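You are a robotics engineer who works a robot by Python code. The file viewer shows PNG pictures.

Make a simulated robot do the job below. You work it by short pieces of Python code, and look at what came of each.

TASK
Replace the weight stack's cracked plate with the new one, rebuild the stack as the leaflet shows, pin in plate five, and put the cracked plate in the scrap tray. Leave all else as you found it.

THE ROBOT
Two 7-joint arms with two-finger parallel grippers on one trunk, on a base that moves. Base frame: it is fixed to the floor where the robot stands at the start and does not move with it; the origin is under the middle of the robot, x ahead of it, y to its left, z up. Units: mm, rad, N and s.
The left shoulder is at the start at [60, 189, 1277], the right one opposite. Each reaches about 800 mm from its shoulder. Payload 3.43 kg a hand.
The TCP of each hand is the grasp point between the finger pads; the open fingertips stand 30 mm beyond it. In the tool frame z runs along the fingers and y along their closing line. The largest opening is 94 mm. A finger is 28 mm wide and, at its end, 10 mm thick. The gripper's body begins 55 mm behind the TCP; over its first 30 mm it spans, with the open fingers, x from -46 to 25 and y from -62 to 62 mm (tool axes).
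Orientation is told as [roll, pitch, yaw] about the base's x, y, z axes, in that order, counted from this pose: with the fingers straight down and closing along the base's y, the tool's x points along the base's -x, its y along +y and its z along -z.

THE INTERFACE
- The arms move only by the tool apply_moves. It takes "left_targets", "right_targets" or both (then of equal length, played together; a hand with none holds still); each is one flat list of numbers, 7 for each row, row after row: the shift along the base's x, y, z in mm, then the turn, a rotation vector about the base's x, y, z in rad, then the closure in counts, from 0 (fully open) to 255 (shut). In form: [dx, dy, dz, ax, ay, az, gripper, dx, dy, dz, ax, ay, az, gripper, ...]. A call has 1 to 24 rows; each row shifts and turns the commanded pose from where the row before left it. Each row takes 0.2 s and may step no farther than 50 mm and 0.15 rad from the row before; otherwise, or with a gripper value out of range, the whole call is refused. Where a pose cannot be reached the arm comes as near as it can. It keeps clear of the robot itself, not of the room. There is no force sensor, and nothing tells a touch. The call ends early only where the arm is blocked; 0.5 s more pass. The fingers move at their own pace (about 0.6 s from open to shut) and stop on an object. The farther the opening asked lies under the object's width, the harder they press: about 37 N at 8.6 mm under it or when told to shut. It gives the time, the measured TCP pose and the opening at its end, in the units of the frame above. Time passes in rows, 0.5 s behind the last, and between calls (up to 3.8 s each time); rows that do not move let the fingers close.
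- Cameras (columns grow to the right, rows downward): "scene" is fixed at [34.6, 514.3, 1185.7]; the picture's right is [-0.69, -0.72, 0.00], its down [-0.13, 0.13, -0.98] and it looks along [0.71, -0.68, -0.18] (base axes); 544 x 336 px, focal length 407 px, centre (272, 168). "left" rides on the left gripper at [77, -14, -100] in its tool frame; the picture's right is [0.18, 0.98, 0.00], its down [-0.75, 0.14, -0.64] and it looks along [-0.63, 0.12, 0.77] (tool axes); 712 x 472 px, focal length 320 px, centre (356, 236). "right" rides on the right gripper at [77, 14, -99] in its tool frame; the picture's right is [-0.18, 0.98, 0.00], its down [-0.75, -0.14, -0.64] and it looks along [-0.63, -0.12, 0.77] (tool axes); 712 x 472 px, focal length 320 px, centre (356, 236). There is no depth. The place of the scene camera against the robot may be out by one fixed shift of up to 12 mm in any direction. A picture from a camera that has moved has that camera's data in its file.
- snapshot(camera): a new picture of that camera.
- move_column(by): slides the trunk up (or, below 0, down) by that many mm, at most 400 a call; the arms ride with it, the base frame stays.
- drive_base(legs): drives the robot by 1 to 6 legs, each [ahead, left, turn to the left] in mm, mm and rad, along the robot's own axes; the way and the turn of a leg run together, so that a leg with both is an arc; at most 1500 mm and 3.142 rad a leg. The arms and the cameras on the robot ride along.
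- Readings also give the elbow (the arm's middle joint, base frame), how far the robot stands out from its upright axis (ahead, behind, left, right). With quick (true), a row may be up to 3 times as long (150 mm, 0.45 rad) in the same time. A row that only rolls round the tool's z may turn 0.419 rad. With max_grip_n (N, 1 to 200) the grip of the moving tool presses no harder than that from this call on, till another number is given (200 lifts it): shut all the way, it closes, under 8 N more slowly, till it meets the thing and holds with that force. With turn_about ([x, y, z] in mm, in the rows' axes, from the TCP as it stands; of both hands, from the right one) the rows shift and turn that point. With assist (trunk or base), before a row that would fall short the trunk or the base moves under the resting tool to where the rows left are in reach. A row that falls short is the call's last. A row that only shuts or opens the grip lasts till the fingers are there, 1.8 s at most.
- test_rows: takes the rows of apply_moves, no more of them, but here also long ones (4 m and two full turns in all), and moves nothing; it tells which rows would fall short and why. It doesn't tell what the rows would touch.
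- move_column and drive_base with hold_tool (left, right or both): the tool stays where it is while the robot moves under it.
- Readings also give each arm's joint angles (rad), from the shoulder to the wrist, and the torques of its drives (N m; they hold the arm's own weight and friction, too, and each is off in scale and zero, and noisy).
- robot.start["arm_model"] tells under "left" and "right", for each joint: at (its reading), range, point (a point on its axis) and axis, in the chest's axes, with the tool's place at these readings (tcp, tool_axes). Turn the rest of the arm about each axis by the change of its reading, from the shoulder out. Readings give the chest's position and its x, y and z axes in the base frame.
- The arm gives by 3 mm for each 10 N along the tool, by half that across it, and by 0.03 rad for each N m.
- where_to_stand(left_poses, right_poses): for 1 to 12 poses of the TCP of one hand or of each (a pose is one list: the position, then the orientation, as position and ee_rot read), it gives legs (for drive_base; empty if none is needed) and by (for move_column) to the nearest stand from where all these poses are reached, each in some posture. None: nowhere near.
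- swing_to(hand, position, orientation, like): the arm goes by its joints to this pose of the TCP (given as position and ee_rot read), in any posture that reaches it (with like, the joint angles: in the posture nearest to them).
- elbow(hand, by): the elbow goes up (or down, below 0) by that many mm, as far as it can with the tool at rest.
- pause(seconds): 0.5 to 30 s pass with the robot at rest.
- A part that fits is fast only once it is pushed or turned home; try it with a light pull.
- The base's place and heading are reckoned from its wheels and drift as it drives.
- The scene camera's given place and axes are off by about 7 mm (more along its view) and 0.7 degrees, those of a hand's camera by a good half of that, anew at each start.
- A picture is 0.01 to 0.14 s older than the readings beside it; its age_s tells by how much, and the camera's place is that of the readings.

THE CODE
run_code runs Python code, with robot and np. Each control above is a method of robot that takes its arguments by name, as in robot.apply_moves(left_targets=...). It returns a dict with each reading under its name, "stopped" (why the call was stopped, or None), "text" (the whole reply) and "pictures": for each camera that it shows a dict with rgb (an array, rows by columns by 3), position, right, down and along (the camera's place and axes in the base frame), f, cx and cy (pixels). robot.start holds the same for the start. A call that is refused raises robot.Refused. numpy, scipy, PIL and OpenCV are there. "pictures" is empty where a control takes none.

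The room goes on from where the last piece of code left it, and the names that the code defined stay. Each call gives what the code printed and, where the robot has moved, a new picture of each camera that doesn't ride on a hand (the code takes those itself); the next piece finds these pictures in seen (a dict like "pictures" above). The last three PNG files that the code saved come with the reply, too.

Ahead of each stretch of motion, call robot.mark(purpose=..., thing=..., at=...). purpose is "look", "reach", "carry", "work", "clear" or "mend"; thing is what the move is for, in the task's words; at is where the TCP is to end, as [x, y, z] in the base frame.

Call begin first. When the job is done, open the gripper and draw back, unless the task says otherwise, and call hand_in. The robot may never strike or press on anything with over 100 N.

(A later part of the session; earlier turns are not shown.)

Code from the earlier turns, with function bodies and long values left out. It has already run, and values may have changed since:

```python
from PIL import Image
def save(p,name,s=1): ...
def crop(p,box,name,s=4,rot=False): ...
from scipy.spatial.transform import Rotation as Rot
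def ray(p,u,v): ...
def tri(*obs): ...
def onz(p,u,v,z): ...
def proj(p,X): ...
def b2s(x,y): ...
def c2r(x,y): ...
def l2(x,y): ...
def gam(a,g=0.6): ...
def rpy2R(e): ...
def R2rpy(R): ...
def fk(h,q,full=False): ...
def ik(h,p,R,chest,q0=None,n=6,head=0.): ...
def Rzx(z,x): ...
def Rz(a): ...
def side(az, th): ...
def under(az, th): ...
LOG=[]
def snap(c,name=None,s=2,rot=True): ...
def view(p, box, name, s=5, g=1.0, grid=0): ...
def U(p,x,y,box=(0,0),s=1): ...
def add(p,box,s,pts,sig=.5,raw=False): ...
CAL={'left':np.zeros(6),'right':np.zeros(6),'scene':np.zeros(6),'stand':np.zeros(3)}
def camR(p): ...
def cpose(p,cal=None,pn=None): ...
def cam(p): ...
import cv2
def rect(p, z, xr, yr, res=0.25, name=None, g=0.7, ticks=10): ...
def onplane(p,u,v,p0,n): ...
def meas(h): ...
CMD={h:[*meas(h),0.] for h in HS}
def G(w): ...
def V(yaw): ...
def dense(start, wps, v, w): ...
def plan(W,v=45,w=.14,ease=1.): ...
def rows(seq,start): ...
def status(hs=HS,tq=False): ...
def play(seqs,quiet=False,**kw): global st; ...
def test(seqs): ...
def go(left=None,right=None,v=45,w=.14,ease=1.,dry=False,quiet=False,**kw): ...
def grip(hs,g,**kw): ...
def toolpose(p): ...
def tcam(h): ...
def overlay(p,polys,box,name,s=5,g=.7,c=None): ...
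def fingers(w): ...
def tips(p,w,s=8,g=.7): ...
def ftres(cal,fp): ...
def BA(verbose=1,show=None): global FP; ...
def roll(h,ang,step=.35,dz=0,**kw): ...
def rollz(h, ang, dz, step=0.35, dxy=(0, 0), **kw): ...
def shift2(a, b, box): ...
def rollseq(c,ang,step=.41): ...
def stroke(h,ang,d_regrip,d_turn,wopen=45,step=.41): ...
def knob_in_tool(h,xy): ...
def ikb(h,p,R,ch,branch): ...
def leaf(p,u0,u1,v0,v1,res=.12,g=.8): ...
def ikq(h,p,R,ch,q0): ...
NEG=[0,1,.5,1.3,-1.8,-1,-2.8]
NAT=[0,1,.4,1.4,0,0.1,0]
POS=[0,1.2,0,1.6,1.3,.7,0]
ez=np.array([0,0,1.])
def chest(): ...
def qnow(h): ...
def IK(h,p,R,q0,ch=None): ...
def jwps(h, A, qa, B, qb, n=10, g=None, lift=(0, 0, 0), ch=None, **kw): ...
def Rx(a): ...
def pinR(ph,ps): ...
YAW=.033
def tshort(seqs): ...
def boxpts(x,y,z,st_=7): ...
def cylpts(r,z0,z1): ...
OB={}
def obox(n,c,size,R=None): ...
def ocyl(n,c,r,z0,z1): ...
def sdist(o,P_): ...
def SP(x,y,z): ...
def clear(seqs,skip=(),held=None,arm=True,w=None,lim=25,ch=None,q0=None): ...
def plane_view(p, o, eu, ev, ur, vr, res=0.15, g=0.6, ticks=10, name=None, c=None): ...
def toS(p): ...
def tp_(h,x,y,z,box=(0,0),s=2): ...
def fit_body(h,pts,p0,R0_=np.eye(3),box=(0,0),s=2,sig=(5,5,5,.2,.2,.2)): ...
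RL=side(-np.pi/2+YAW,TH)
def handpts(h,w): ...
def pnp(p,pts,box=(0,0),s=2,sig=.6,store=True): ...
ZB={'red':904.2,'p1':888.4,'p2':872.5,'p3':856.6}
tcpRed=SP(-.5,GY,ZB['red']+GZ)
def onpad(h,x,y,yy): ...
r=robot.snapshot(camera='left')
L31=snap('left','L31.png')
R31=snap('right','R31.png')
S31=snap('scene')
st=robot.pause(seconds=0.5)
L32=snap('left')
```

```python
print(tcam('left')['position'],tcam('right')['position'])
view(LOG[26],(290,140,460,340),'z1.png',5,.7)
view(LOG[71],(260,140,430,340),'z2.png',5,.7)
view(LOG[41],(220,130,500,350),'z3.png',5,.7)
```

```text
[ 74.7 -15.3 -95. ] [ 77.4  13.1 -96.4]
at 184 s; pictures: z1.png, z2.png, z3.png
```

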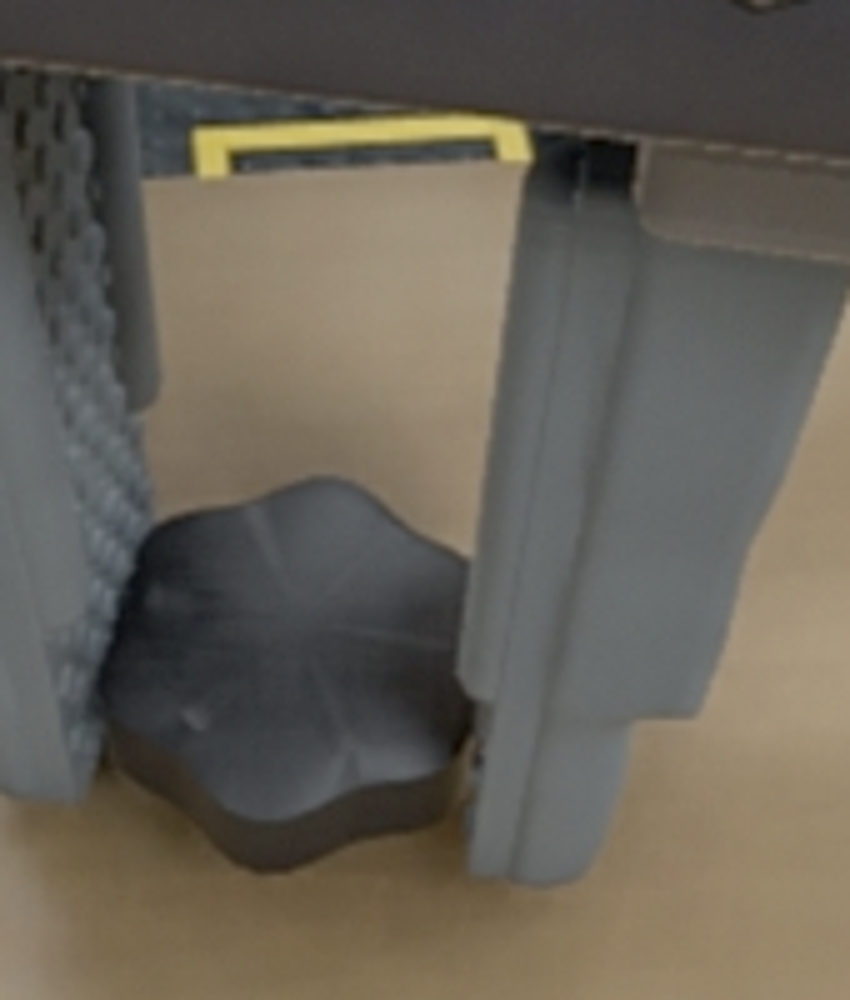

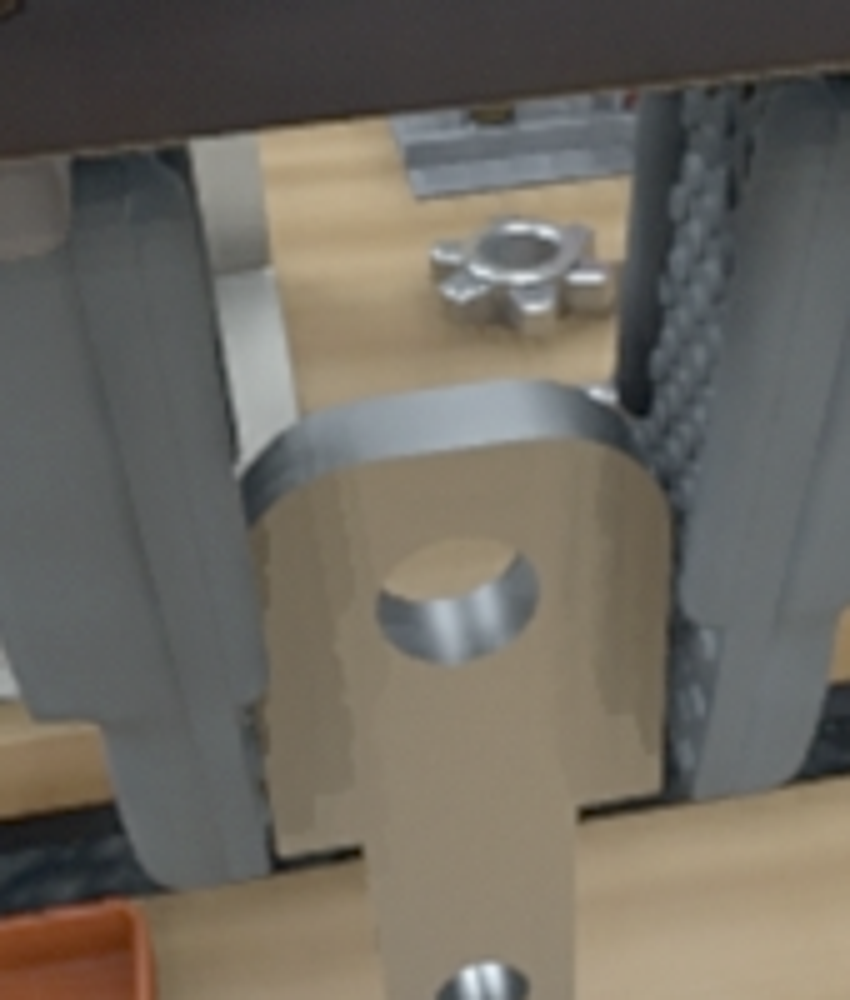

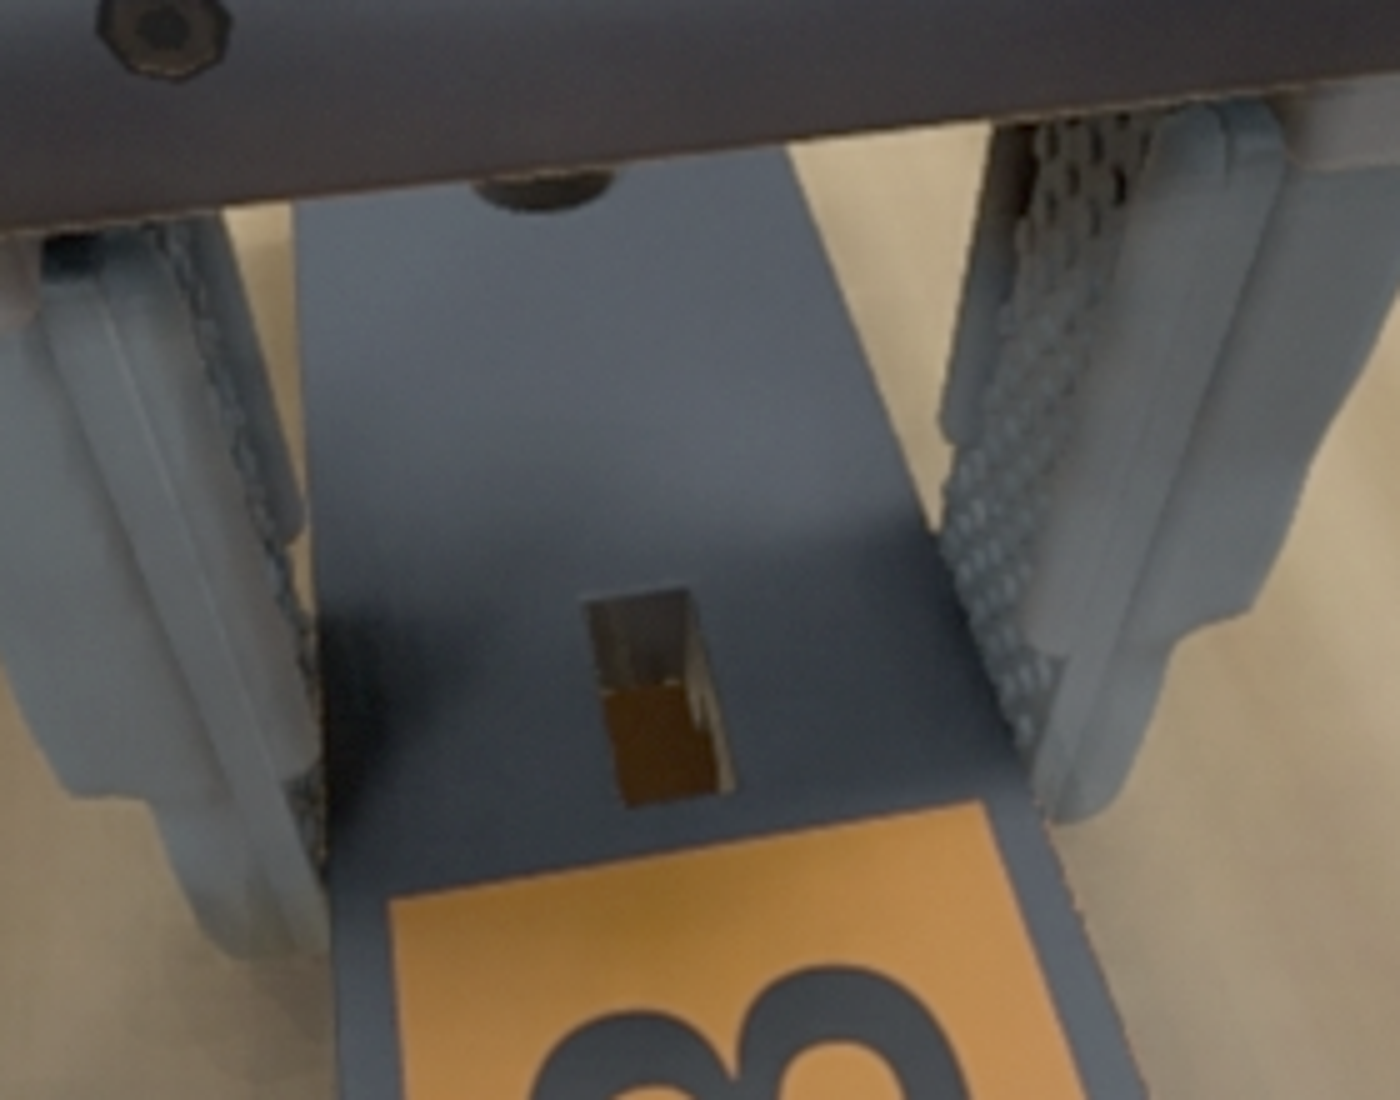

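```python
print(NEG,NAT,POS)
for h in ('left','right'): print([ (np.round(j['range'],2).tolist()) for j in (robot.start['arm_model'][h]['joints'] if 'joints' in robot.start['arm_model'][h] else [])])
print(robot.start['arm_model']['left'])
status()
print(st['trunk travel left (down, up)'],st['left_elbow'],st['right_elbow'])
```

```text
[0, 1, 0.5, 1.3, -1.8, -1, -2.8] [0, 1, 0.4, 1.4, 0, 0.1, 0] [0, 1.2, 0, 1.6, 1.3, 0.7, 0]
[]
[]
{'at': [-0.33632, 0.05219, 0.02985, 2.12913, 0.0, 0.93061, 0.33632], 'range': [[-2.25147, 2.25147], [-0.31416, 2.70526], [-0.45379, 1.65806], [0.03491, 2.56563], [-2.86234, 2.86234], [-2.00713, 0.95993], [-3.00197, 3.00197]], 'point': [[59.2, 189.0, -99.6], [59.2, 189.0, 0.4], [66.9, 186.3, 159.0], [111.7, 170.6, 314.4], [196.8, 140.9, 290.5], [336.1, 92.2, 180.8], [336.1, 92.2, 110.8]], 'axis': [[-0.0007, 0.0001, 1.0], [0.33, 0.944, 0.0001], [0.33, 0.944, 0.0001], [0.33, 0.944, 0.0001], [-0.7574, 0.2647, 0.5969], [0.3301, 0.944, 0.0001], [-0.0006, 0.0001, 1.0]], 'slides': [False, False, False, False, False, False, False], 'tcp': [336.2, 92.1, -24.2], 'tool_axes': [[-1.0, 0.0, -0.0006], [0.0, 1.0, -0.0001], [0.0006, -0.0001, -1.0]]}
left p [716.3  -3.5 931.9] err [-4.1  1.8  0.8] rerr [0.006, 0.001, -0.003] w 61.9 q [0.12, 0.32, 1.48, 0.86, -1.86, -1.22, -2.63] 
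right p [ 723.2 -236.4  941.8] err [-2.3 -0.2  1.8] rerr [-0.004, 0.002, 0.001] w 75.9 q [0.47, 0.92, 0.35, 1.52, -2.18, -1.31, -2.83] 
clock 184.3 chest [302.9, -46.7, 1164.9]
[-737.0, 253.0] [550.9, 163.5, 1242.1] [619.1, -367.8, 1274.9]
at 184 s; pictures: none, as the robot has not moved
```

```python
def iks(h,p,R,cz,seeds):
    out=[]
    for nm,s in seeds.items():
        e,q=ik(h,p,R,np.array([302.9,-46.7,cz]),q0=np.array(s,float),n=1)
        out.append('%s e%.0f %s'%(nm,e,np.round(q,2).tolist()))
    return ' | '.join(out)
for cz in (1165,1280):
  for th in (0,8):
    for z in (876,924,1000,1040):
        print(cz,th,z,iks('left',SP(0,50,z),side(YAW-np.pi/2,np.radians(th)),cz,{'N':qnow('left')}))
print()
for cz in (1165,1280):
  for th in (90,75,60):
    for z in (1000,1060,1110):
        # fingers point toward +y (left) and down; camera toward the right (under) 
        print(cz,th,z,'u',iks('right',SP(0,0,z),under(YAW+np.pi/2,np.radians(th)),cz,{'N':[0,1,.4,1.4,0,.1,1.5],'M':[0,1,.4,1.4,2.5,-1,-1.5],'M2':[0,1,.4,1.4,-2.5,-1,-2.0]}))
        print(cz,th,z,'s',iks('right',SP(0,0,z),side(YAW+np.pi/2,np.radians(th)),cz,{'N':[0,1,.4,1.4,0,.1,-1.5],'M':qnow('right')}))
```

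```text
1165 0 876 N e0 [0.17, 1.01, 1.25, 0.55, -1.7, -1.62, -2.82]
1165 0 924 N e0 [0.17, 0.77, 1.37, 0.64, -1.7, -1.62, -2.78]
1165 0 1000 N e0 [0.17, 0.42, 1.46, 0.81, -1.7, -1.63, -2.7]
1165 0 1040 N e0 [0.17, 0.26, 1.47, 0.9, -1.69, -1.64, -2.64]
1165 8 876 N e0 [0.17, 0.87, 1.33, 0.6, -1.75, -1.48, -2.8]
1165 8 924 N e0 [0.17, 0.63, 1.42, 0.7, -1.75, -1.49, -2.75]
1165 8 1000 N e0 [0.17, 0.3, 1.48, 0.87, -1.76, -1.51, -2.65]
1165 8 1040 N e0 [0.17, 0.15, 1.47, 0.96, -1.76, -1.52, -2.59]
1280 0 876 N e0 [0.17, 1.67, 0.78, 0.35, -1.7, -1.62, -2.81]
1280 0 924 N e0 [0.17, 1.38, 1.02, 0.43, -1.71, -1.61, -2.83]
1280 0 1000 N e0 [0.17, 0.97, 1.28, 0.56, -1.7, -1.62, -2.81]
1280 0 1040 N e0 [0.17, 0.77, 1.37, 0.64, -1.7, -1.62, -2.78]
1280 8 876 N e0 [0.17, 1.49, 0.94, 0.39, -1.74, -1.48, -2.82]
1280 8 924 N e0 [0.17, 1.22, 1.14, 0.47, -1.74, -1.48, -2.83]
1280 8 1000 N e0 [0.17, 0.82, 1.35, 0.62, -1.75, -1.49, -2.79]
1280 8 1040 N e0 [0.17, 0.63, 1.42, 0.7, -1.75, -1.49, -2.75]

1165 90 1000 u N e0 [-0.48, 0.49, 0.26, 1.73, 0.0, 0.66, -1.13] | M e0 [-0.48, 0.54, 0.17, 1.78, 0.0, 0.65, -1.13] | M2 e0 [-0.48, 0.53, 0.19, 1.77, 0.0, 0.65, -1.13]
1165 90 1000 s N e0 [-0.48, 0.51, 0.23, 1.75, 0.0, 0.65, 2.01] | M e32 [-0.4, 0.72, -0.22, 2.07, -2.84, -0.53, -1.46]
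1165 90 1060 u N e0 [-0.48, 0.4, 0.2, 1.72, 0.0, 0.82, -1.13] | M e91 [-0.55, 0.52, -0.22, 2.4, 1.94, -0.14, -2.98] | M2 e0 [-0.48, 0.44, 0.13, 1.76, 0.0, 0.82, -1.13]
1165 90 1060 s N e0 [-0.48, 0.44, 0.12, 1.76, 0.0, 0.82, 2.01] | M e40 [-0.38, 0.59, -0.22, 2.04, -2.84, -0.69, -1.45]
1165 90 1110 u N e2 [-0.48, 0.52, -0.21, 1.89, 0.0, 0.94, -1.13] | M e110 [-0.6, 0.4, -0.22, 2.42, 1.99, -0.21, -2.98] | M2 e2 [-0.48, 0.52, -0.21, 1.89, 0.0, 0.94, -1.13]
1165 90 1110 s N e2 [-0.48, 0.52, -0.21, 1.89, 0.0, 0.94, 2.01] | M e47 [-0.36, 0.5, -0.22, 1.97, -2.84, -0.85, -1.44]
1165 75 1000 u N e0 [-0.35, 0.52, 0.15, 1.89, -2.65, -0.55, 1.47] | M e0 [-0.35, 0.53, 0.15, 1.89, 0.49, 0.55, -1.67] | M2 e0 [-0.35, 0.53, 0.14, 1.89, -2.65, -0.55, 1.47]
1165 75 1000 s N e0 [-0.35, 0.52, 0.15, 1.89, 0.49, 0.55, 1.47] | M e0 [-0.35, 0.48, 0.23, 1.85, -2.66, -0.56, -1.66]
1165 75 1060 u N e0 [-0.35, 0.39, 0.14, 1.85, -2.75, -0.71, 1.6] | M e0 [-0.35, 0.41, 0.12, 1.86, 0.39, 0.71, -1.54] | M2 e0 [-0.35, 0.39, 0.15, 1.85, -2.75, -0.71, 1.6]
1165 75 1060 s N e0 [-0.35, 0.4, 0.13, 1.86, 0.39, 0.71, 1.6] | M e0 [-0.35, 0.4, 0.14, 1.85, -2.75, -0.71, -1.54]
1165 75 1110 u N e0 [-0.35, 0.32, 0.11, 1.8, -2.81, -0.86, 1.68] | M e0 [-0.35, 0.33, 0.09, 1.81, 0.33, 0.85, -1.47] | M2 e0 [-0.35, 0.31, 0.13, 1.79, -2.81, -0.86, 1.68]
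1165 75 1110 s N e0 [-0.35, 0.32, 0.1, 1.81, 0.33, 0.86, 1.68] | M e0 [-0.35, 0.3, 0.14, 1.78, -2.81, -0.86, -1.46]
1165 60 1000 u N e0 [-0.22, 0.52, 0.2, 1.92, -2.16, -0.63, 0.91] | M e0 [-0.22, 0.51, 0.23, 1.9, 0.98, 0.64, -2.22] | M2 e0 [-0.22, 0.56, 0.13, 1.96, -2.15, -0.63, 0.9]
1165 60 1000 s N e0 [-0.22, 0.54, 0.17, 1.94, 0.98, 0.63, 0.91] | M e0 [-0.22, 0.49, 0.27, 1.88, -2.17, -0.64, -2.22]
1165 60 1060 u N e0 [-0.22, 0.4, 0.16, 1.91, -2.33, -0.74, 1.12] | M e0 [-0.22, 0.4, 0.16, 1.91, 0.81, 0.74, -2.02] | M2 e0 [-0.22, 0.42, 0.11, 1.94, -2.32, -0.74, 1.12]
1165 60 1060 s N e0 [-0.22, 0.41, 0.13, 1.93, 0.82, 0.74, 1.12] | M e0 [-0.22, 0.37, 0.21, 1.89, -2.33, -0.74, -2.01]
1165 60 1110 u N e0 [-0.22, 0.31, 0.13, 1.88, -2.43, -0.85, 1.28] | M e0 [-0.22, 0.32, 0.12, 1.88, 0.71, 0.85, -1.87] | M2 e0 [-0.22, 0.33, 0.09, 1.9, -2.43, -0.85, 1.27]
1165 60 1110 s N e0 [-0.22, 0.33, 0.1, 1.89, 0.71, 0.85, 1.27] | M e0 [-0.22, 0.3, 0.16, 1.86, -2.43, -0.86, -1.86]
1280 90 1000 u N e0 [-0.48, 0.76, 0.31, 1.68, 0.0, 0.4, -1.13] | M e0 [-0.48, 0.78, 0.28, 1.7, 0.0, 0.39, -1.13] | M2 e0 [-0.48, 0.78, 0.28, 1.7, 0.0, 0.39, -1.13]
1280 90 1000 s N e0 [-0.48, 0.75, 0.34, 1.65, 0.0, 0.4, 2.01] | M e19 [-0.43, 1.02, -0.22, 2.02, -2.84, -0.29, -1.46]
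1280 90 1060 u N e0 [-0.48, 0.6, 0.32, 1.7, 0.0, 0.53, -1.13] | M e0 [-0.48, 0.64, 0.23, 1.75, 0.0, 0.51, -1.13] | M2 e0 [-0.48, 0.64, 0.23, 1.75, 0.0, 0.51, -1.13]
1280 90 1060 s N e0 [-0.48, 0.65, 0.21, 1.77, 0.0, 0.51, 2.01] | M e25 [-0.42, 0.86, -0.22, 2.07, -2.84, -0.4, -1.46]
1280 90 1110 u N e0 [-0.48, 0.5, 0.27, 1.73, 0.0, 0.65, -1.13] | M e0 [-0.48, 0.55, 0.18, 1.78, 0.0, 0.63, -1.13] | M2 e0 [-0.48, 0.54, 0.19, 1.77, 0.0, 0.64, -1.13]
1280 90 1110 s N e0 [-0.48, 0.53, 0.22, 1.76, 0.0, 0.64, 2.01] | M e32 [-0.4, 0.73, -0.22, 2.08, -2.84, -0.51, -1.46]
1280 75 1000 u N e0 [-0.35, 0.84, 0.14, 1.86, -2.27, -0.33, 1.06] | M e0 [-0.35, 0.81, 0.19, 1.83, 0.86, 0.33, -2.07] | M2 e0 [-0.35, 0.87, 0.07, 1.9, -2.26, -0.32, 1.04]
1280 75 1000 s N e0 [-0.35, 0.84, 0.14, 1.86, 0.87, 0.33, 1.06] | M e0 [-0.35, 0.78, 0.26, 1.79, -2.3, -0.34, -2.05]
1280 75 1060 u N e0 [-0.35, 0.67, 0.15, 1.89, -2.5, -0.43, 1.3] | M e0 [-0.35, 0.66, 0.16, 1.89, 0.64, 0.43, -1.84] | M2 e0 [-0.35, 0.69, 0.11, 1.92, -2.5, -0.42, 1.3]
1280 75 1060 s N e0 [-0.35, 0.67, 0.15, 1.9, 0.64, 0.43, 1.3] | M e0 [-0.35, 0.62, 0.24, 1.84, -2.52, -0.43, -1.82]
1280 75 1110 u N e0 [-0.35, 0.53, 0.15, 1.89, -2.64, -0.54, 1.46] | M e0 [-0.35, 0.54, 0.15, 1.89, 0.5, 0.54, -1.68] | M2 e0 [-0.35, 0.54, 0.14, 1.9, -2.64, -0.54, 1.46]
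1280 75 1110 s N e0 [-0.35, 0.54, 0.15, 1.89, 0.5, 0.54, 1.46] | M e0 [-0.35, 0.5, 0.23, 1.85, -2.65, -0.55, -1.68]
1280 60 1000 u N e0 [-0.22, 0.79, 0.33, 1.78, -1.81, -0.53, 0.49] | M e0 [-0.22, 0.74, 0.43, 1.72, 1.3, 0.53, -2.62] | M2 e0 [-0.22, 0.86, 0.19, 1.87, -1.78, -0.53, 0.46]
1280 60 1000 s N e0 [-0.22, 0.81, 0.29, 1.8, 1.34, 0.53, 0.48] | M e0 [-0.22, 0.73, 0.44, 1.71, -1.84, -0.53, -2.61]
1280 60 1060 u N e0 [-0.22, 0.65, 0.26, 1.88, -1.99, -0.57, 0.7] | M e0 [-0.22, 0.62, 0.31, 1.84, 1.14, 0.57, -2.42] | M2 e0 [-0.22, 0.7, 0.15, 1.94, -1.97, -0.56, 0.68]
1280 60 1060 s N e0 [-0.22, 0.66, 0.22, 1.9, 1.16, 0.57, 0.7] | M e0 [-0.22, 0.6, 0.35, 1.82, -2.01, -0.57, -2.42]
1280 60 1110 u N e0 [-0.22, 0.53, 0.21, 1.92, -2.15, -0.63, 0.89] | M e0 [-0.22, 0.52, 0.24, 1.9, 0.99, 0.63, -2.24] | M2 e0 [-0.22, 0.57, 0.13, 1.96, -2.14, -0.62, 0.88]
1280 60 1110 s N e0 [-0.22, 0.55, 0.18, 1.94, 1.0, 0.62, 0.89] | M e0 [-0.22, 0.5, 0.28, 1.88, -2.16, -0.63, -2.24]
at 184 s; pictures: none, as the robot has not moved
```

```python
ims=[]
ids=[p['id'] for p in LOG if p['hand']=='right']
for i in ids:
    p=LOG[i]
    if 'tcp' in p: print(i,np.round(p['tcp']).tolist(),np.round(p['rpy'],2).tolist(),p['w'])
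def pv(i): 
    im=plane_view(LOG[i],(0,0,739),np.array([0,-1.,0]),np.array([1.,0,0]),(100,700),(540,1000),res=1.2,g=.7,ticks=50)
    cv2.putText(im,str(i),(440,370),0,.7,(255,255,0),2);return im
sel=[1,6,25,28,38,39,42,43,53]
ims=[pv(i) for i in sel]
Image.fromarray(np.vstack([np.hstack(ims[k:k+3]) for k in (0,3,6)])).save('z1.png')
print(OB)
```

```text
1 [621.0, -192.0, 1241.0] [0.0, 0.0, -0.0] 94.2
Traceback (most recent call last):
  File "code96", line 5, in <module>
    if 'tcp' in p: print(i,np.round(p['tcp']).tolist(),np.round(p['rpy'],2).tolist(),p['w'])
                                                                                     ~^^^^^
KeyError: 'w'
at 184 s; pictures: none, as the robot has not moved
```

```python
for i in ids:
    p=LOG[i]
    if 'tcp' in p and i<80: print(i,np.round(p['tcp'],1).tolist(),np.round(p['rpy'],2).tolist(),p.get('w'))
def pv(i): 
    im=plane_view(LOG[i],(0,0,739),np.array([0,-1.,0]),np.array([1.,0,0]),(100,700),(540,1000),res=1.2,g=.7,ticks=50)
    cv2.putText(im,str(i),(440,370),0,.7,(255,255,0),2);return im
sel=[1,6,25,28,38,39,42,43,53]
ims=[pv(i) for i in sel]
Image.fromarray(np.vstack([np.hstack(ims[k:k+3]) for k in (0,3,6)])).save('z1.png')
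for k,o in OB.items(): print(k,o[0],o[1],o[2],o[3] if o[0]=='c' else '')
```

```text
1 [620.7, -192.5, 1241.0] [0.0, 0.0, -0.0] 94.2
4 [317.5, -145.8, 1241.4] [0.0, 0.0, 0.0] None
6 [620.8, -192.8, 1240.8] [0.0, 0.0, -0.0] 94.2
25 [620.0, -192.7, 1241.4] [-0.0, 0.0, -0.0] 94.2
28 [721.3, -127.3, 1132.1] [-0.0, -0.0, -2.06] 54.9
30 [721.4, -126.9, 1094.0] [0.0, -0.01, -2.06] 32.1
31 [721.5, -126.5, 1095.4] [0.0, -0.01, -3.1] 32.1
32 [720.6, -127.2, 1097.2] [-0.0, -0.01, -3.1] 32.1
33 [721.3, -124.7, 1098.3] [0.0, -0.0, -3.11] 32.1
34 [721.6, -125.9, 1099.5] [0.0, -0.01, -3.1] 32.1
35 [721.2, -126.0, 1103.7] [0.0, -0.01, -3.1] 31.7
36 [813.6, -360.3, 790.4] [-0.0, -0.0, 0.04] 31.7
37 [814.4, -360.1, 777.7] [-0.0, -0.0, 0.04] 31.7
38 [814.7, -359.8, 777.6] [-0.0, -0.0, 0.04] 47.6
39 [770.9, -457.5, 773.6] [0.0, 0.0, 0.05] 75.6
40 [771.6, -454.7, 774.7] [-0.0, 0.0, 0.04] 57.7
41 [722.7, -320.7, 786.6] [-0.0, -0.0, -1.53] 57.7
42 [722.6, -321.3, 774.0] [-0.0, -0.0, -1.54] 73.9
43 [631.0, -85.0, 860.1] [0.92, -0.48, -0.5] 46.2
45 [655.8, -65.0, 839.6] [0.92, -0.48, -0.5] 46.2
46 [655.6, -64.6, 840.2] [0.92, -0.48, -0.5] 24.0
47 [592.2, -68.3, 841.2] [0.92, -0.48, -0.5] 24.0
49 [776.8, -286.2, 905.2] [0.0, 0.87, -2.18] 24.0
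51 [776.0, -287.3, 834.2] [0.0, 0.87, -2.18] 24.0
53 [776.2, -287.0, 834.1] [0.0, 0.87, -2.18] 46.0
66 [715.0, -49.9, 959.5] [0.0, -0.21, 0.03] 56.1
68 [714.4, -50.8, 958.9] [0.0, -0.21, 0.03] 35.7
69 [714.7, -51.7, 1127.5] [-0.0, -0.21, 0.03] 35.7
71 [961.0, -268.2, 1004.4] [0.0, -0.22, 0.04] 35.7
73 [961.4, -270.1, 981.8] [-0.0, -0.21, 0.04] 35.7
75 [960.3, -268.4, 941.1] [0.0, -0.22, 0.04] 35.7
76 [960.2, -268.0, 941.1] [0.0, -0.22, 0.04] 58.1
77 [723.4, -236.2, 1065.7] [-0.0, 1.13, -1.53] 75.9
79 [722.9, -235.9, 941.9] [-0.01, 1.13, -1.54] 75.9
table b [870. -45. 724.] [287.5 547.5  15. ] 
base b [718.1 -52.1 745. ] [ 50.  123.    5.5] 
plates b [719.4 -51.3 848.5] [ 29.  100.   71.5] 
rodL c [716.9  23.7] 7.8 (750, 1066)
rodR c [ 721.9 -126.3] 7.8 (750, 1066)
bushL c [716.9  23.7] 16 (919, 928)
bushR c [ 721.9 -126.3] 16 (919, 928)
pinholder c [ 785.9 -274.4] 11 (739.0, 801)
pinfoot c [ 785.9 -274.4] 20 (739.0, 743)
fork b [ 885. -272.  765.] [20. 16. 26.] 
stemholder b [ 966. -269.  768.] [12. 18. 29.] 
holderplate b [ 923. -270.  741.] [67.5 30.   2. ] 
knobL c [654. 166.] 18 (739.0, 757)
knobR c [ 816. -362.] 18 (739.0, 757)
new b [ 722.5 -321.   747.5] [ 29. 100.   8.] 
leaflet b [869.5 104.6 873.2] [211.  152.1   2. ] 
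leaffoot b [895. 105. 741.] [102.5 211.    1.5] 
pinknob c [ 785.9 -274.3] 13 (800, 828)
bar b [729.5 240.  743.5] [ 18. 100.   5.] 
pulley b [755. 241. 780.] [28. 19. 30.] 
stem b [ 964. -269.  845.] [  6.   19.  102.5]
at 184 s; pictures: z1.png
```

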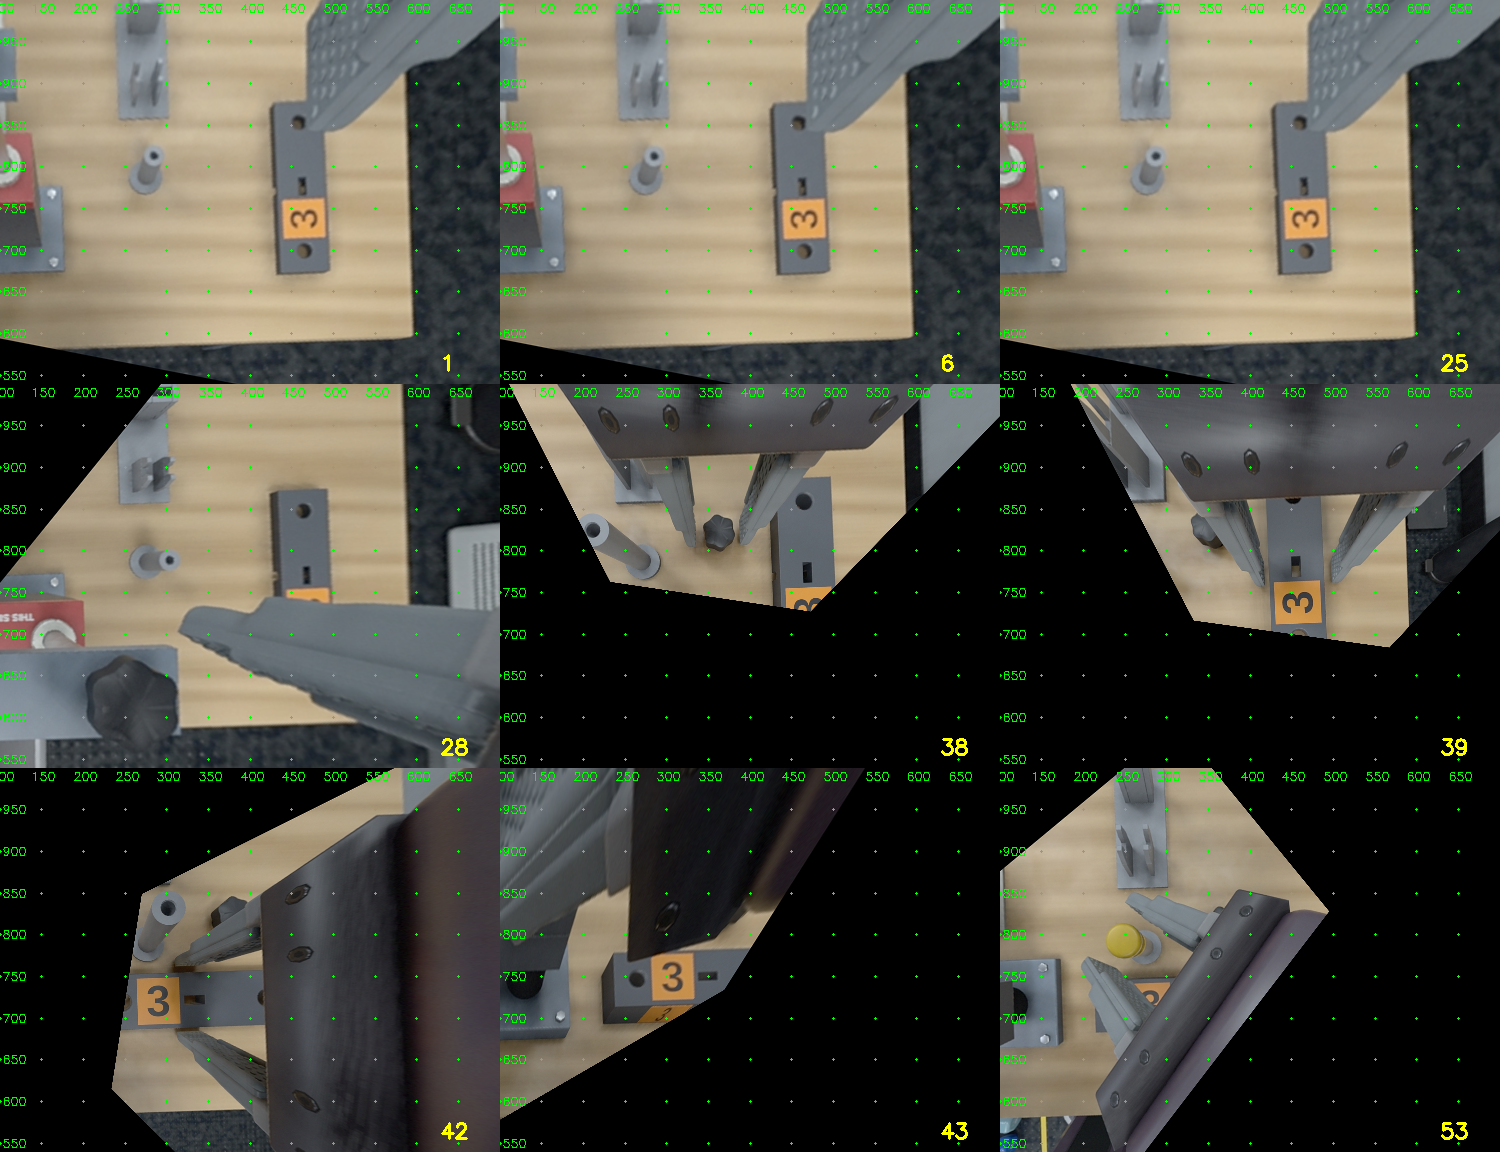

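```python
Rs=Rz(YAW)
# red plate in the left tool frame (plate frame: stack axes, origin top centre)
pts=[((-29,-100,0),(581,872)),((29,-100,0),(766,912)),((-5,11,0),(677,597)),((5,11,0),(716,602)),((5,-11,0),(711,672)),((-5,-11,0),(671,666))]
p0=RL.T@(SP(-.5,-.4,919.8)-tcpRed);Q0=RL.T@Rs
p,rv,e=fit_body('left',pts,p0,Q0,sig=(5,5,5,.004,.01,.004));print(p0,p,rv.tolist(),e)
Q=Rot.from_rotvec(rv).as_matrix()@Q0;print('tcp in plate frame',-Q.T@p)
# rail geometry on the rear finger
tc=tcam('left')
for nm,xy,yy in (('tip up',(240,1020),-31),('rail up end',(303,823),-31),('rail up start',(535,205),-31),('rail low end',(290,530),-30)):
    print(nm,onplane(tc,712-380-xy[0]/6,472-150-xy[1]/6,np.array([0,yy,0.]),np.array([0,1.,0])))
RL5=side(YAW-np.pi/2,np.radians(5));RT=under(YAW+np.pi/2,np.pi/2);print(Rot.from_matrix(RT@V(YAW+np.pi/2).T).as_rotvec())
qb=IK('right',SP(0,-200,1000),RT,[0,1,.4,1.4,0,.1,-1.5]);print(np.round(qb,2).tolist())
wr=jwps('right',CMD['right'],qnow('right'),(SP(0,-200,1000),RT),qb,n=10,lift=(0,-40,20))
for k in wr: print(toS(k['p']),np.round(k['R'][:,2],2).tolist(),np.round(k['R'][:,0],2).tolist())
cl=CMD['left'][0]+(SP(-.5,52,ZB['red']+18.7)-SP(-.5,47,931.3))
wl=[dict(g=G(76),n=3),dict(p=cl,R=RL5,n=6)]
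s=plan({'left':wl,'right':wr},45,.26);test(s);clear(s,skip=('bushL',))
```

```text
[ 9.3 -0.  48.5] [ 8.7  0.2 50.1] [0.004473501659912224, 0.010120253014493027, -0.0029918921885960046] 0.9938593286956916
tcp in plate frame [ 0.5 48.9 13.8]
tip up [ 17.2 -31.   21.8]
rail up end [ 15.1 -31.    0.4]
rail up start [ 15.7 -31.  -46.5]
rail low end [ -9.8 -30.    4.3]
[0. 0. 0.]
[0.04, 0.39, 0.3, 1.88, 0.0, 0.58, -1.65]
[  -0.5 -200.9  953.2] [0.23, 0.84, -0.5] [0.29, 0.43, 0.85]
[  -0.8 -213.6  964.8] [0.39, 0.69, -0.61] [0.55, 0.36, 0.76]
[  -1.1 -223.1  974.8] [0.47, 0.52, -0.71] [0.73, 0.23, 0.65]
[  -1.3 -229.4  983.2] [0.5, 0.34, -0.8] [0.83, 0.07, 0.55]
[  -1.3 -232.5  990. ] [0.48, 0.18, -0.86] [0.88, -0.13, 0.46]
[  -1.3 -232.4  995.2] [0.43, 0.05, -0.9] [0.86, -0.34, 0.39]
[  -1.1 -229.1  998.8] [0.36, -0.05, -0.93] [0.76, -0.56, 0.32]
[  -0.8 -222.6 1000.8] [0.25, -0.1, -0.96] [0.59, -0.77, 0.23]
[  -0.5 -212.9 1001.2] [0.13, -0.09, -0.99] [0.34, -0.93, 0.13]
[   0. -200. 1000.] [-0.0, 0.0, -1.0] [0.03, -1.0, -0.0]
14 rows: every row is in reach
left 14 rows; near: {'finger/plates': (-14.3, 1), 'finger/rodL': (-6.1, 1), 'camera/rodL': (3.1, 1), 'body/rodL': (3.5, 4), 'body/plates': (6.3, 13)} ik 0.0 [0.17, 0.7, 1.4, 0.65, -1.73, -1.54, -2.75]
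right 14 rows; near: {} ik 0.0 [0.04, 0.49, 0.11, 1.99, 0.0, 0.55, -1.65]
at 184 s; pictures: scene
```

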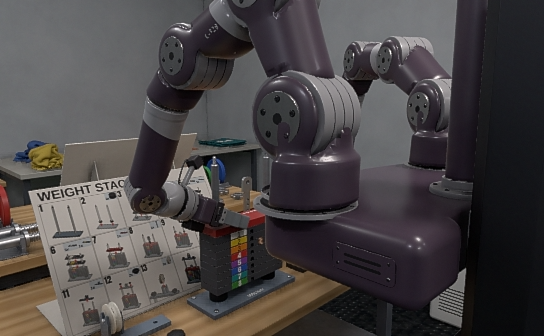

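```python
cl=CMD['left'][0]+(SP(-.5,52,ZB['red']+18.7)-SP(-.5,48.5,932.5))
robot.mark(purpose='mend',thing='red top plate',at=SP(-.5,52,ZB['red']+18.7).tolist())
wl=[dict(g=G(76),n=3,gs=60),dict(p=cl,R=RL5,n=6)]
for k in wr: k['g']=G(74)
s=plan({'left':wl,'right':wr},45,.26)
for k in s['left']: k[2]=G(76)
print([round(k[2]) for k in s['left']],[np.round(np.linalg.norm(Rot.from_matrix(k[1]@RL.T).as_rotvec()),2) for k in s['left']])
play(s,quick=True)
L33=snap('left','L33.png');S33=snap('scene');view(S33,(170,185,290,255),'z1.png',10,.75);R33=snap('right','R33.png')
print(toS(toolpose(L33)[0]))
```

```text
[49, 49, 49, 49, 49, 49, 49, 49, 49, 49, 49, 49, 49, 49] [np.float64(0.0), np.float64(0.0), np.float64(0.0), np.float64(0.0), np.float64(0.01), np.float64(0.05), np.float64(0.09), np.float64(0.13), np.float64(0.17), np.float64(0.21), np.float64(0.25), np.float64(0.29), np.float64(0.33), np.float64(0.35)]
left p [717.6   0.8 922.5] err [-2.7  2.6  1. ] rerr [0.002, -0.004, 0.001] w 75.8 q [0.18, 0.67, 1.42, 0.67, -1.74, -1.54, -2.77] tq [-0.19, -7.78, -5.13, -3.24, 0.37, -1.5, -0.08]
right p [ 723.8 -251.8 1001.5] err [-2.2 -0.6  1.5] rerr [0.007, 0.003, 0.008] w 74.1 q [0.05, 0.6, -0.13, 2.13, 0.01, 0.55, -1.67] tq [-0.23, -11.33, -5.32, -3.15, -0.06, 0.03, -0.02]
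clock 188.2 chest [303.2, -46.2, 1164.0]
[ -0.4  51.1 922.2]
at 188 s; pictures: scene, L33.png, z1.png, R33.png
```

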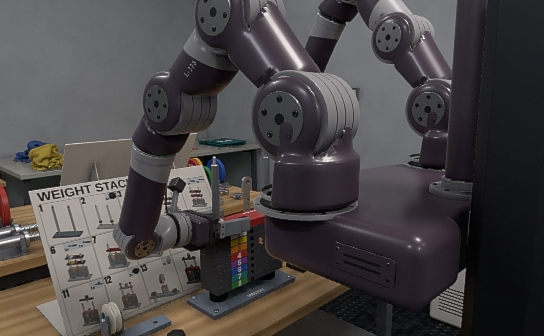

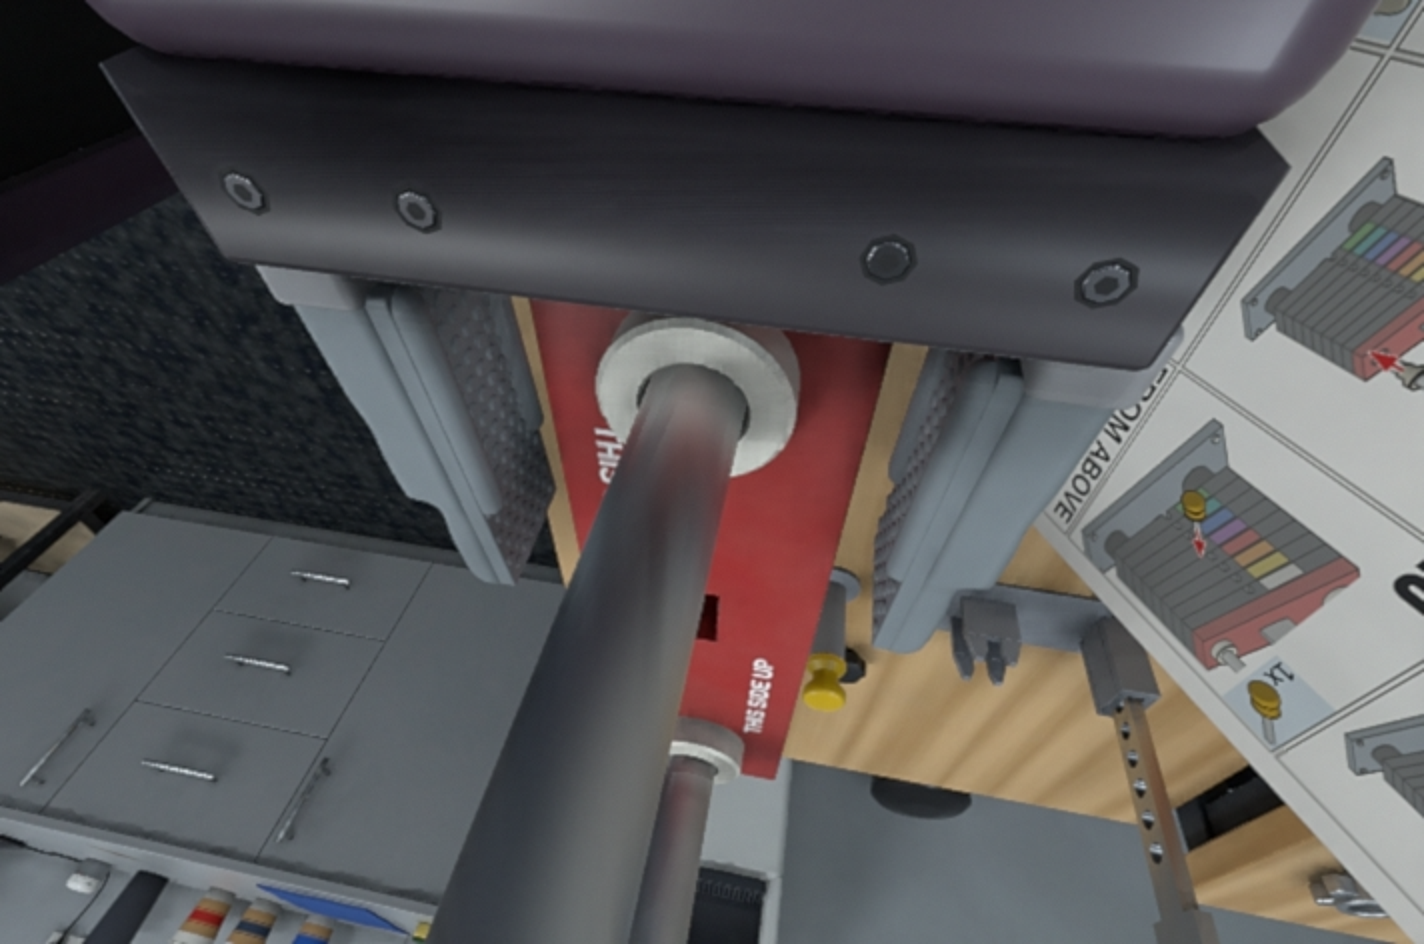

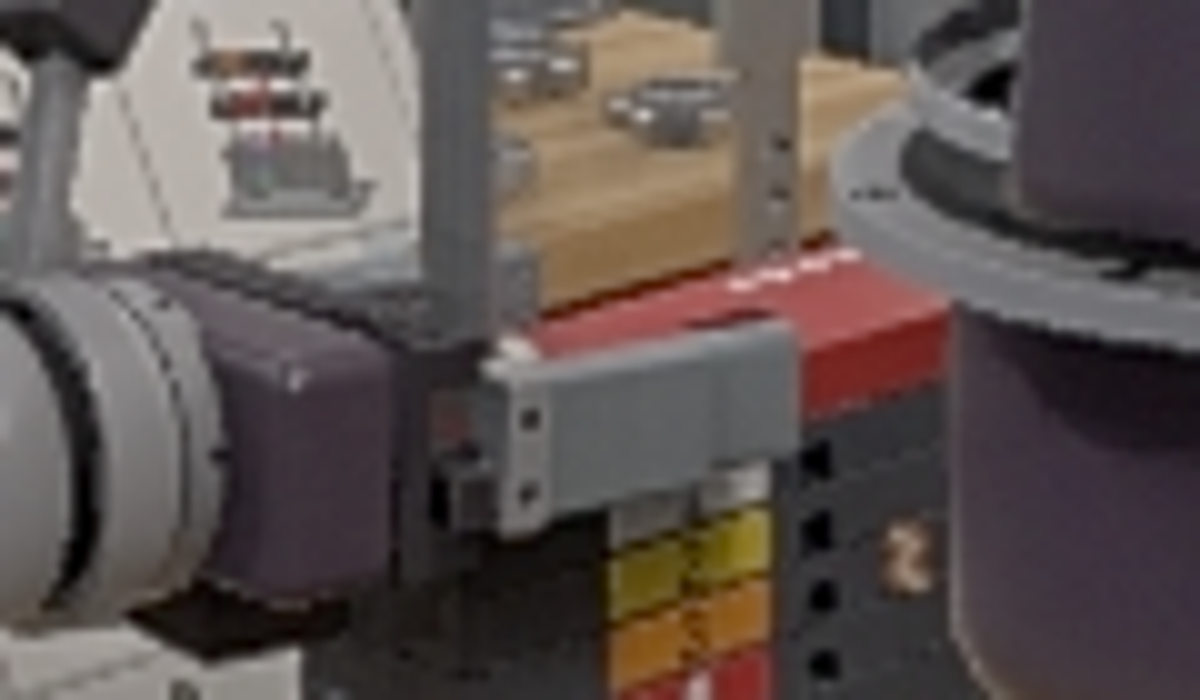

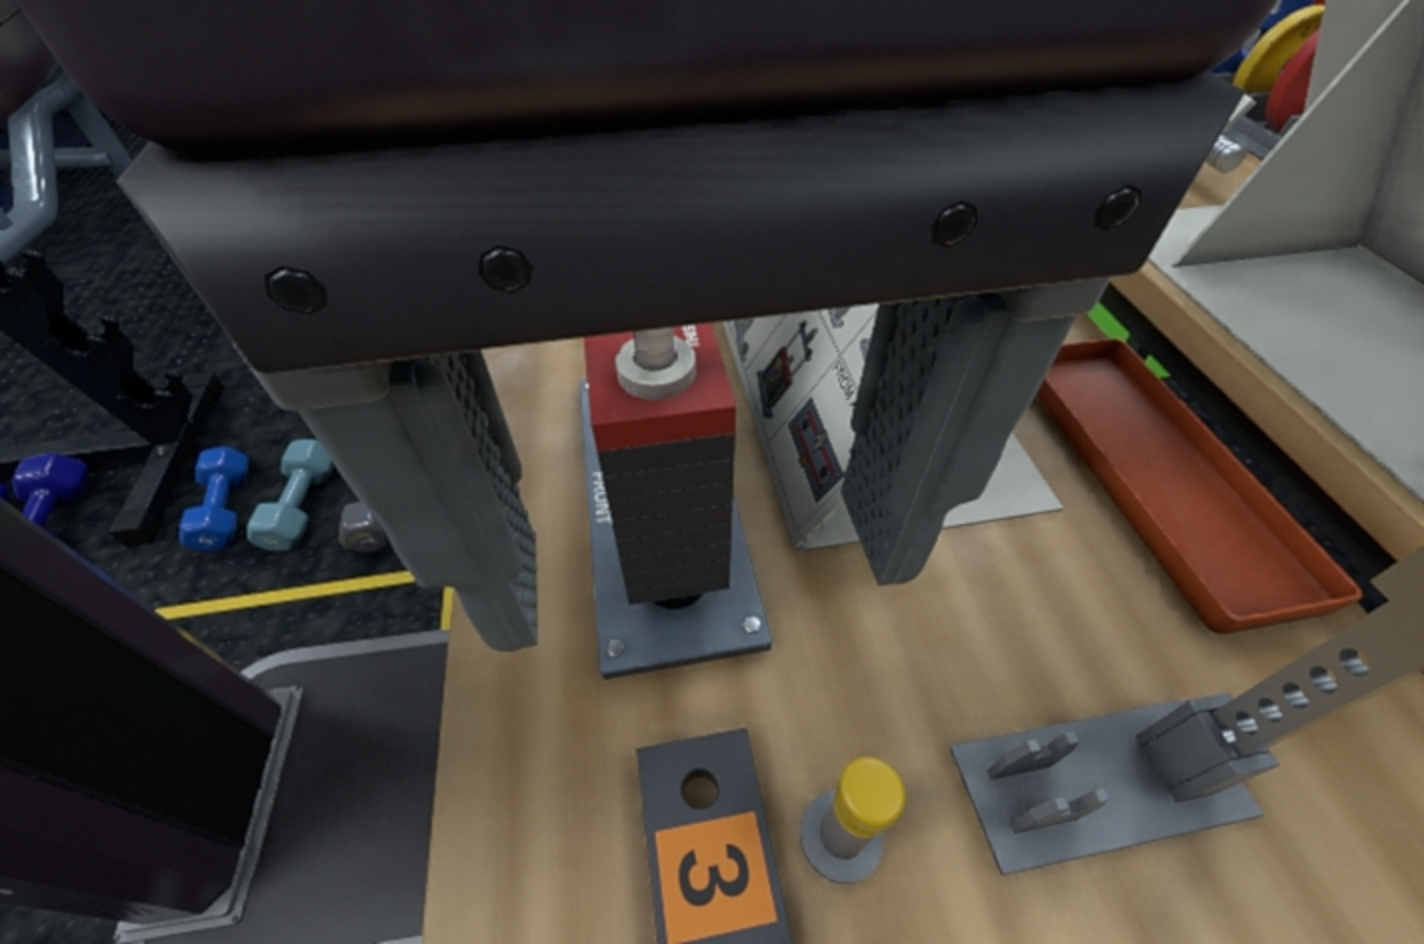

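```python
robot.mark(purpose='reach',thing='red top plate',at=SP(-.5,52,922.9).tolist())
grip('left',255)
L34=snap('left')
LGRIP={'red':CMD['left'][0].copy()}
robot.mark(purpose='carry',thing='red top plate',at=SP(-.5,52,922.9+20).tolist())
if 58<st['left_grip_width']<64:
    go(left=[dict(p=CMD['left'][0]+20*ez,v=7)])
L35=snap('left','L35.png');S35=snap('scene');view(S35,(170,175,290,245),'z1.png',10,.75);R35=snap('right');view(R35,(270,150,400,260),'z2.png',8,.7)
```

```text
left p [717.3   0.8 922.6] err [-3.   2.6  1.1] rerr [0.003, -0.003, 0.003] w 62.5 q [0.18, 0.67, 1.42, 0.67, -1.74, -1.54, -2.77] tq [-0.75, -7.54, -5.09, -3.28, 0.31, -1.81, 0.01]
clock 189.1 chest [303.4, -46.1, 1164.0]
left p [716.9   1.2 939.7] err [-3.4  3.  -1.8] rerr [-0.005, 0.003, 0.001] w 62.5 q [0.18, 0.59, 1.44, 0.72, -1.74, -1.55, -2.75] tq [-0.93, -11.99, -8.8, -6.2, 1.56, -7.79, -0.04]
clock 190.4 chest [305.0, -46.8, 1163.8]
at 190 s; pictures: scene, L35.png, z1.png, z2.png
```

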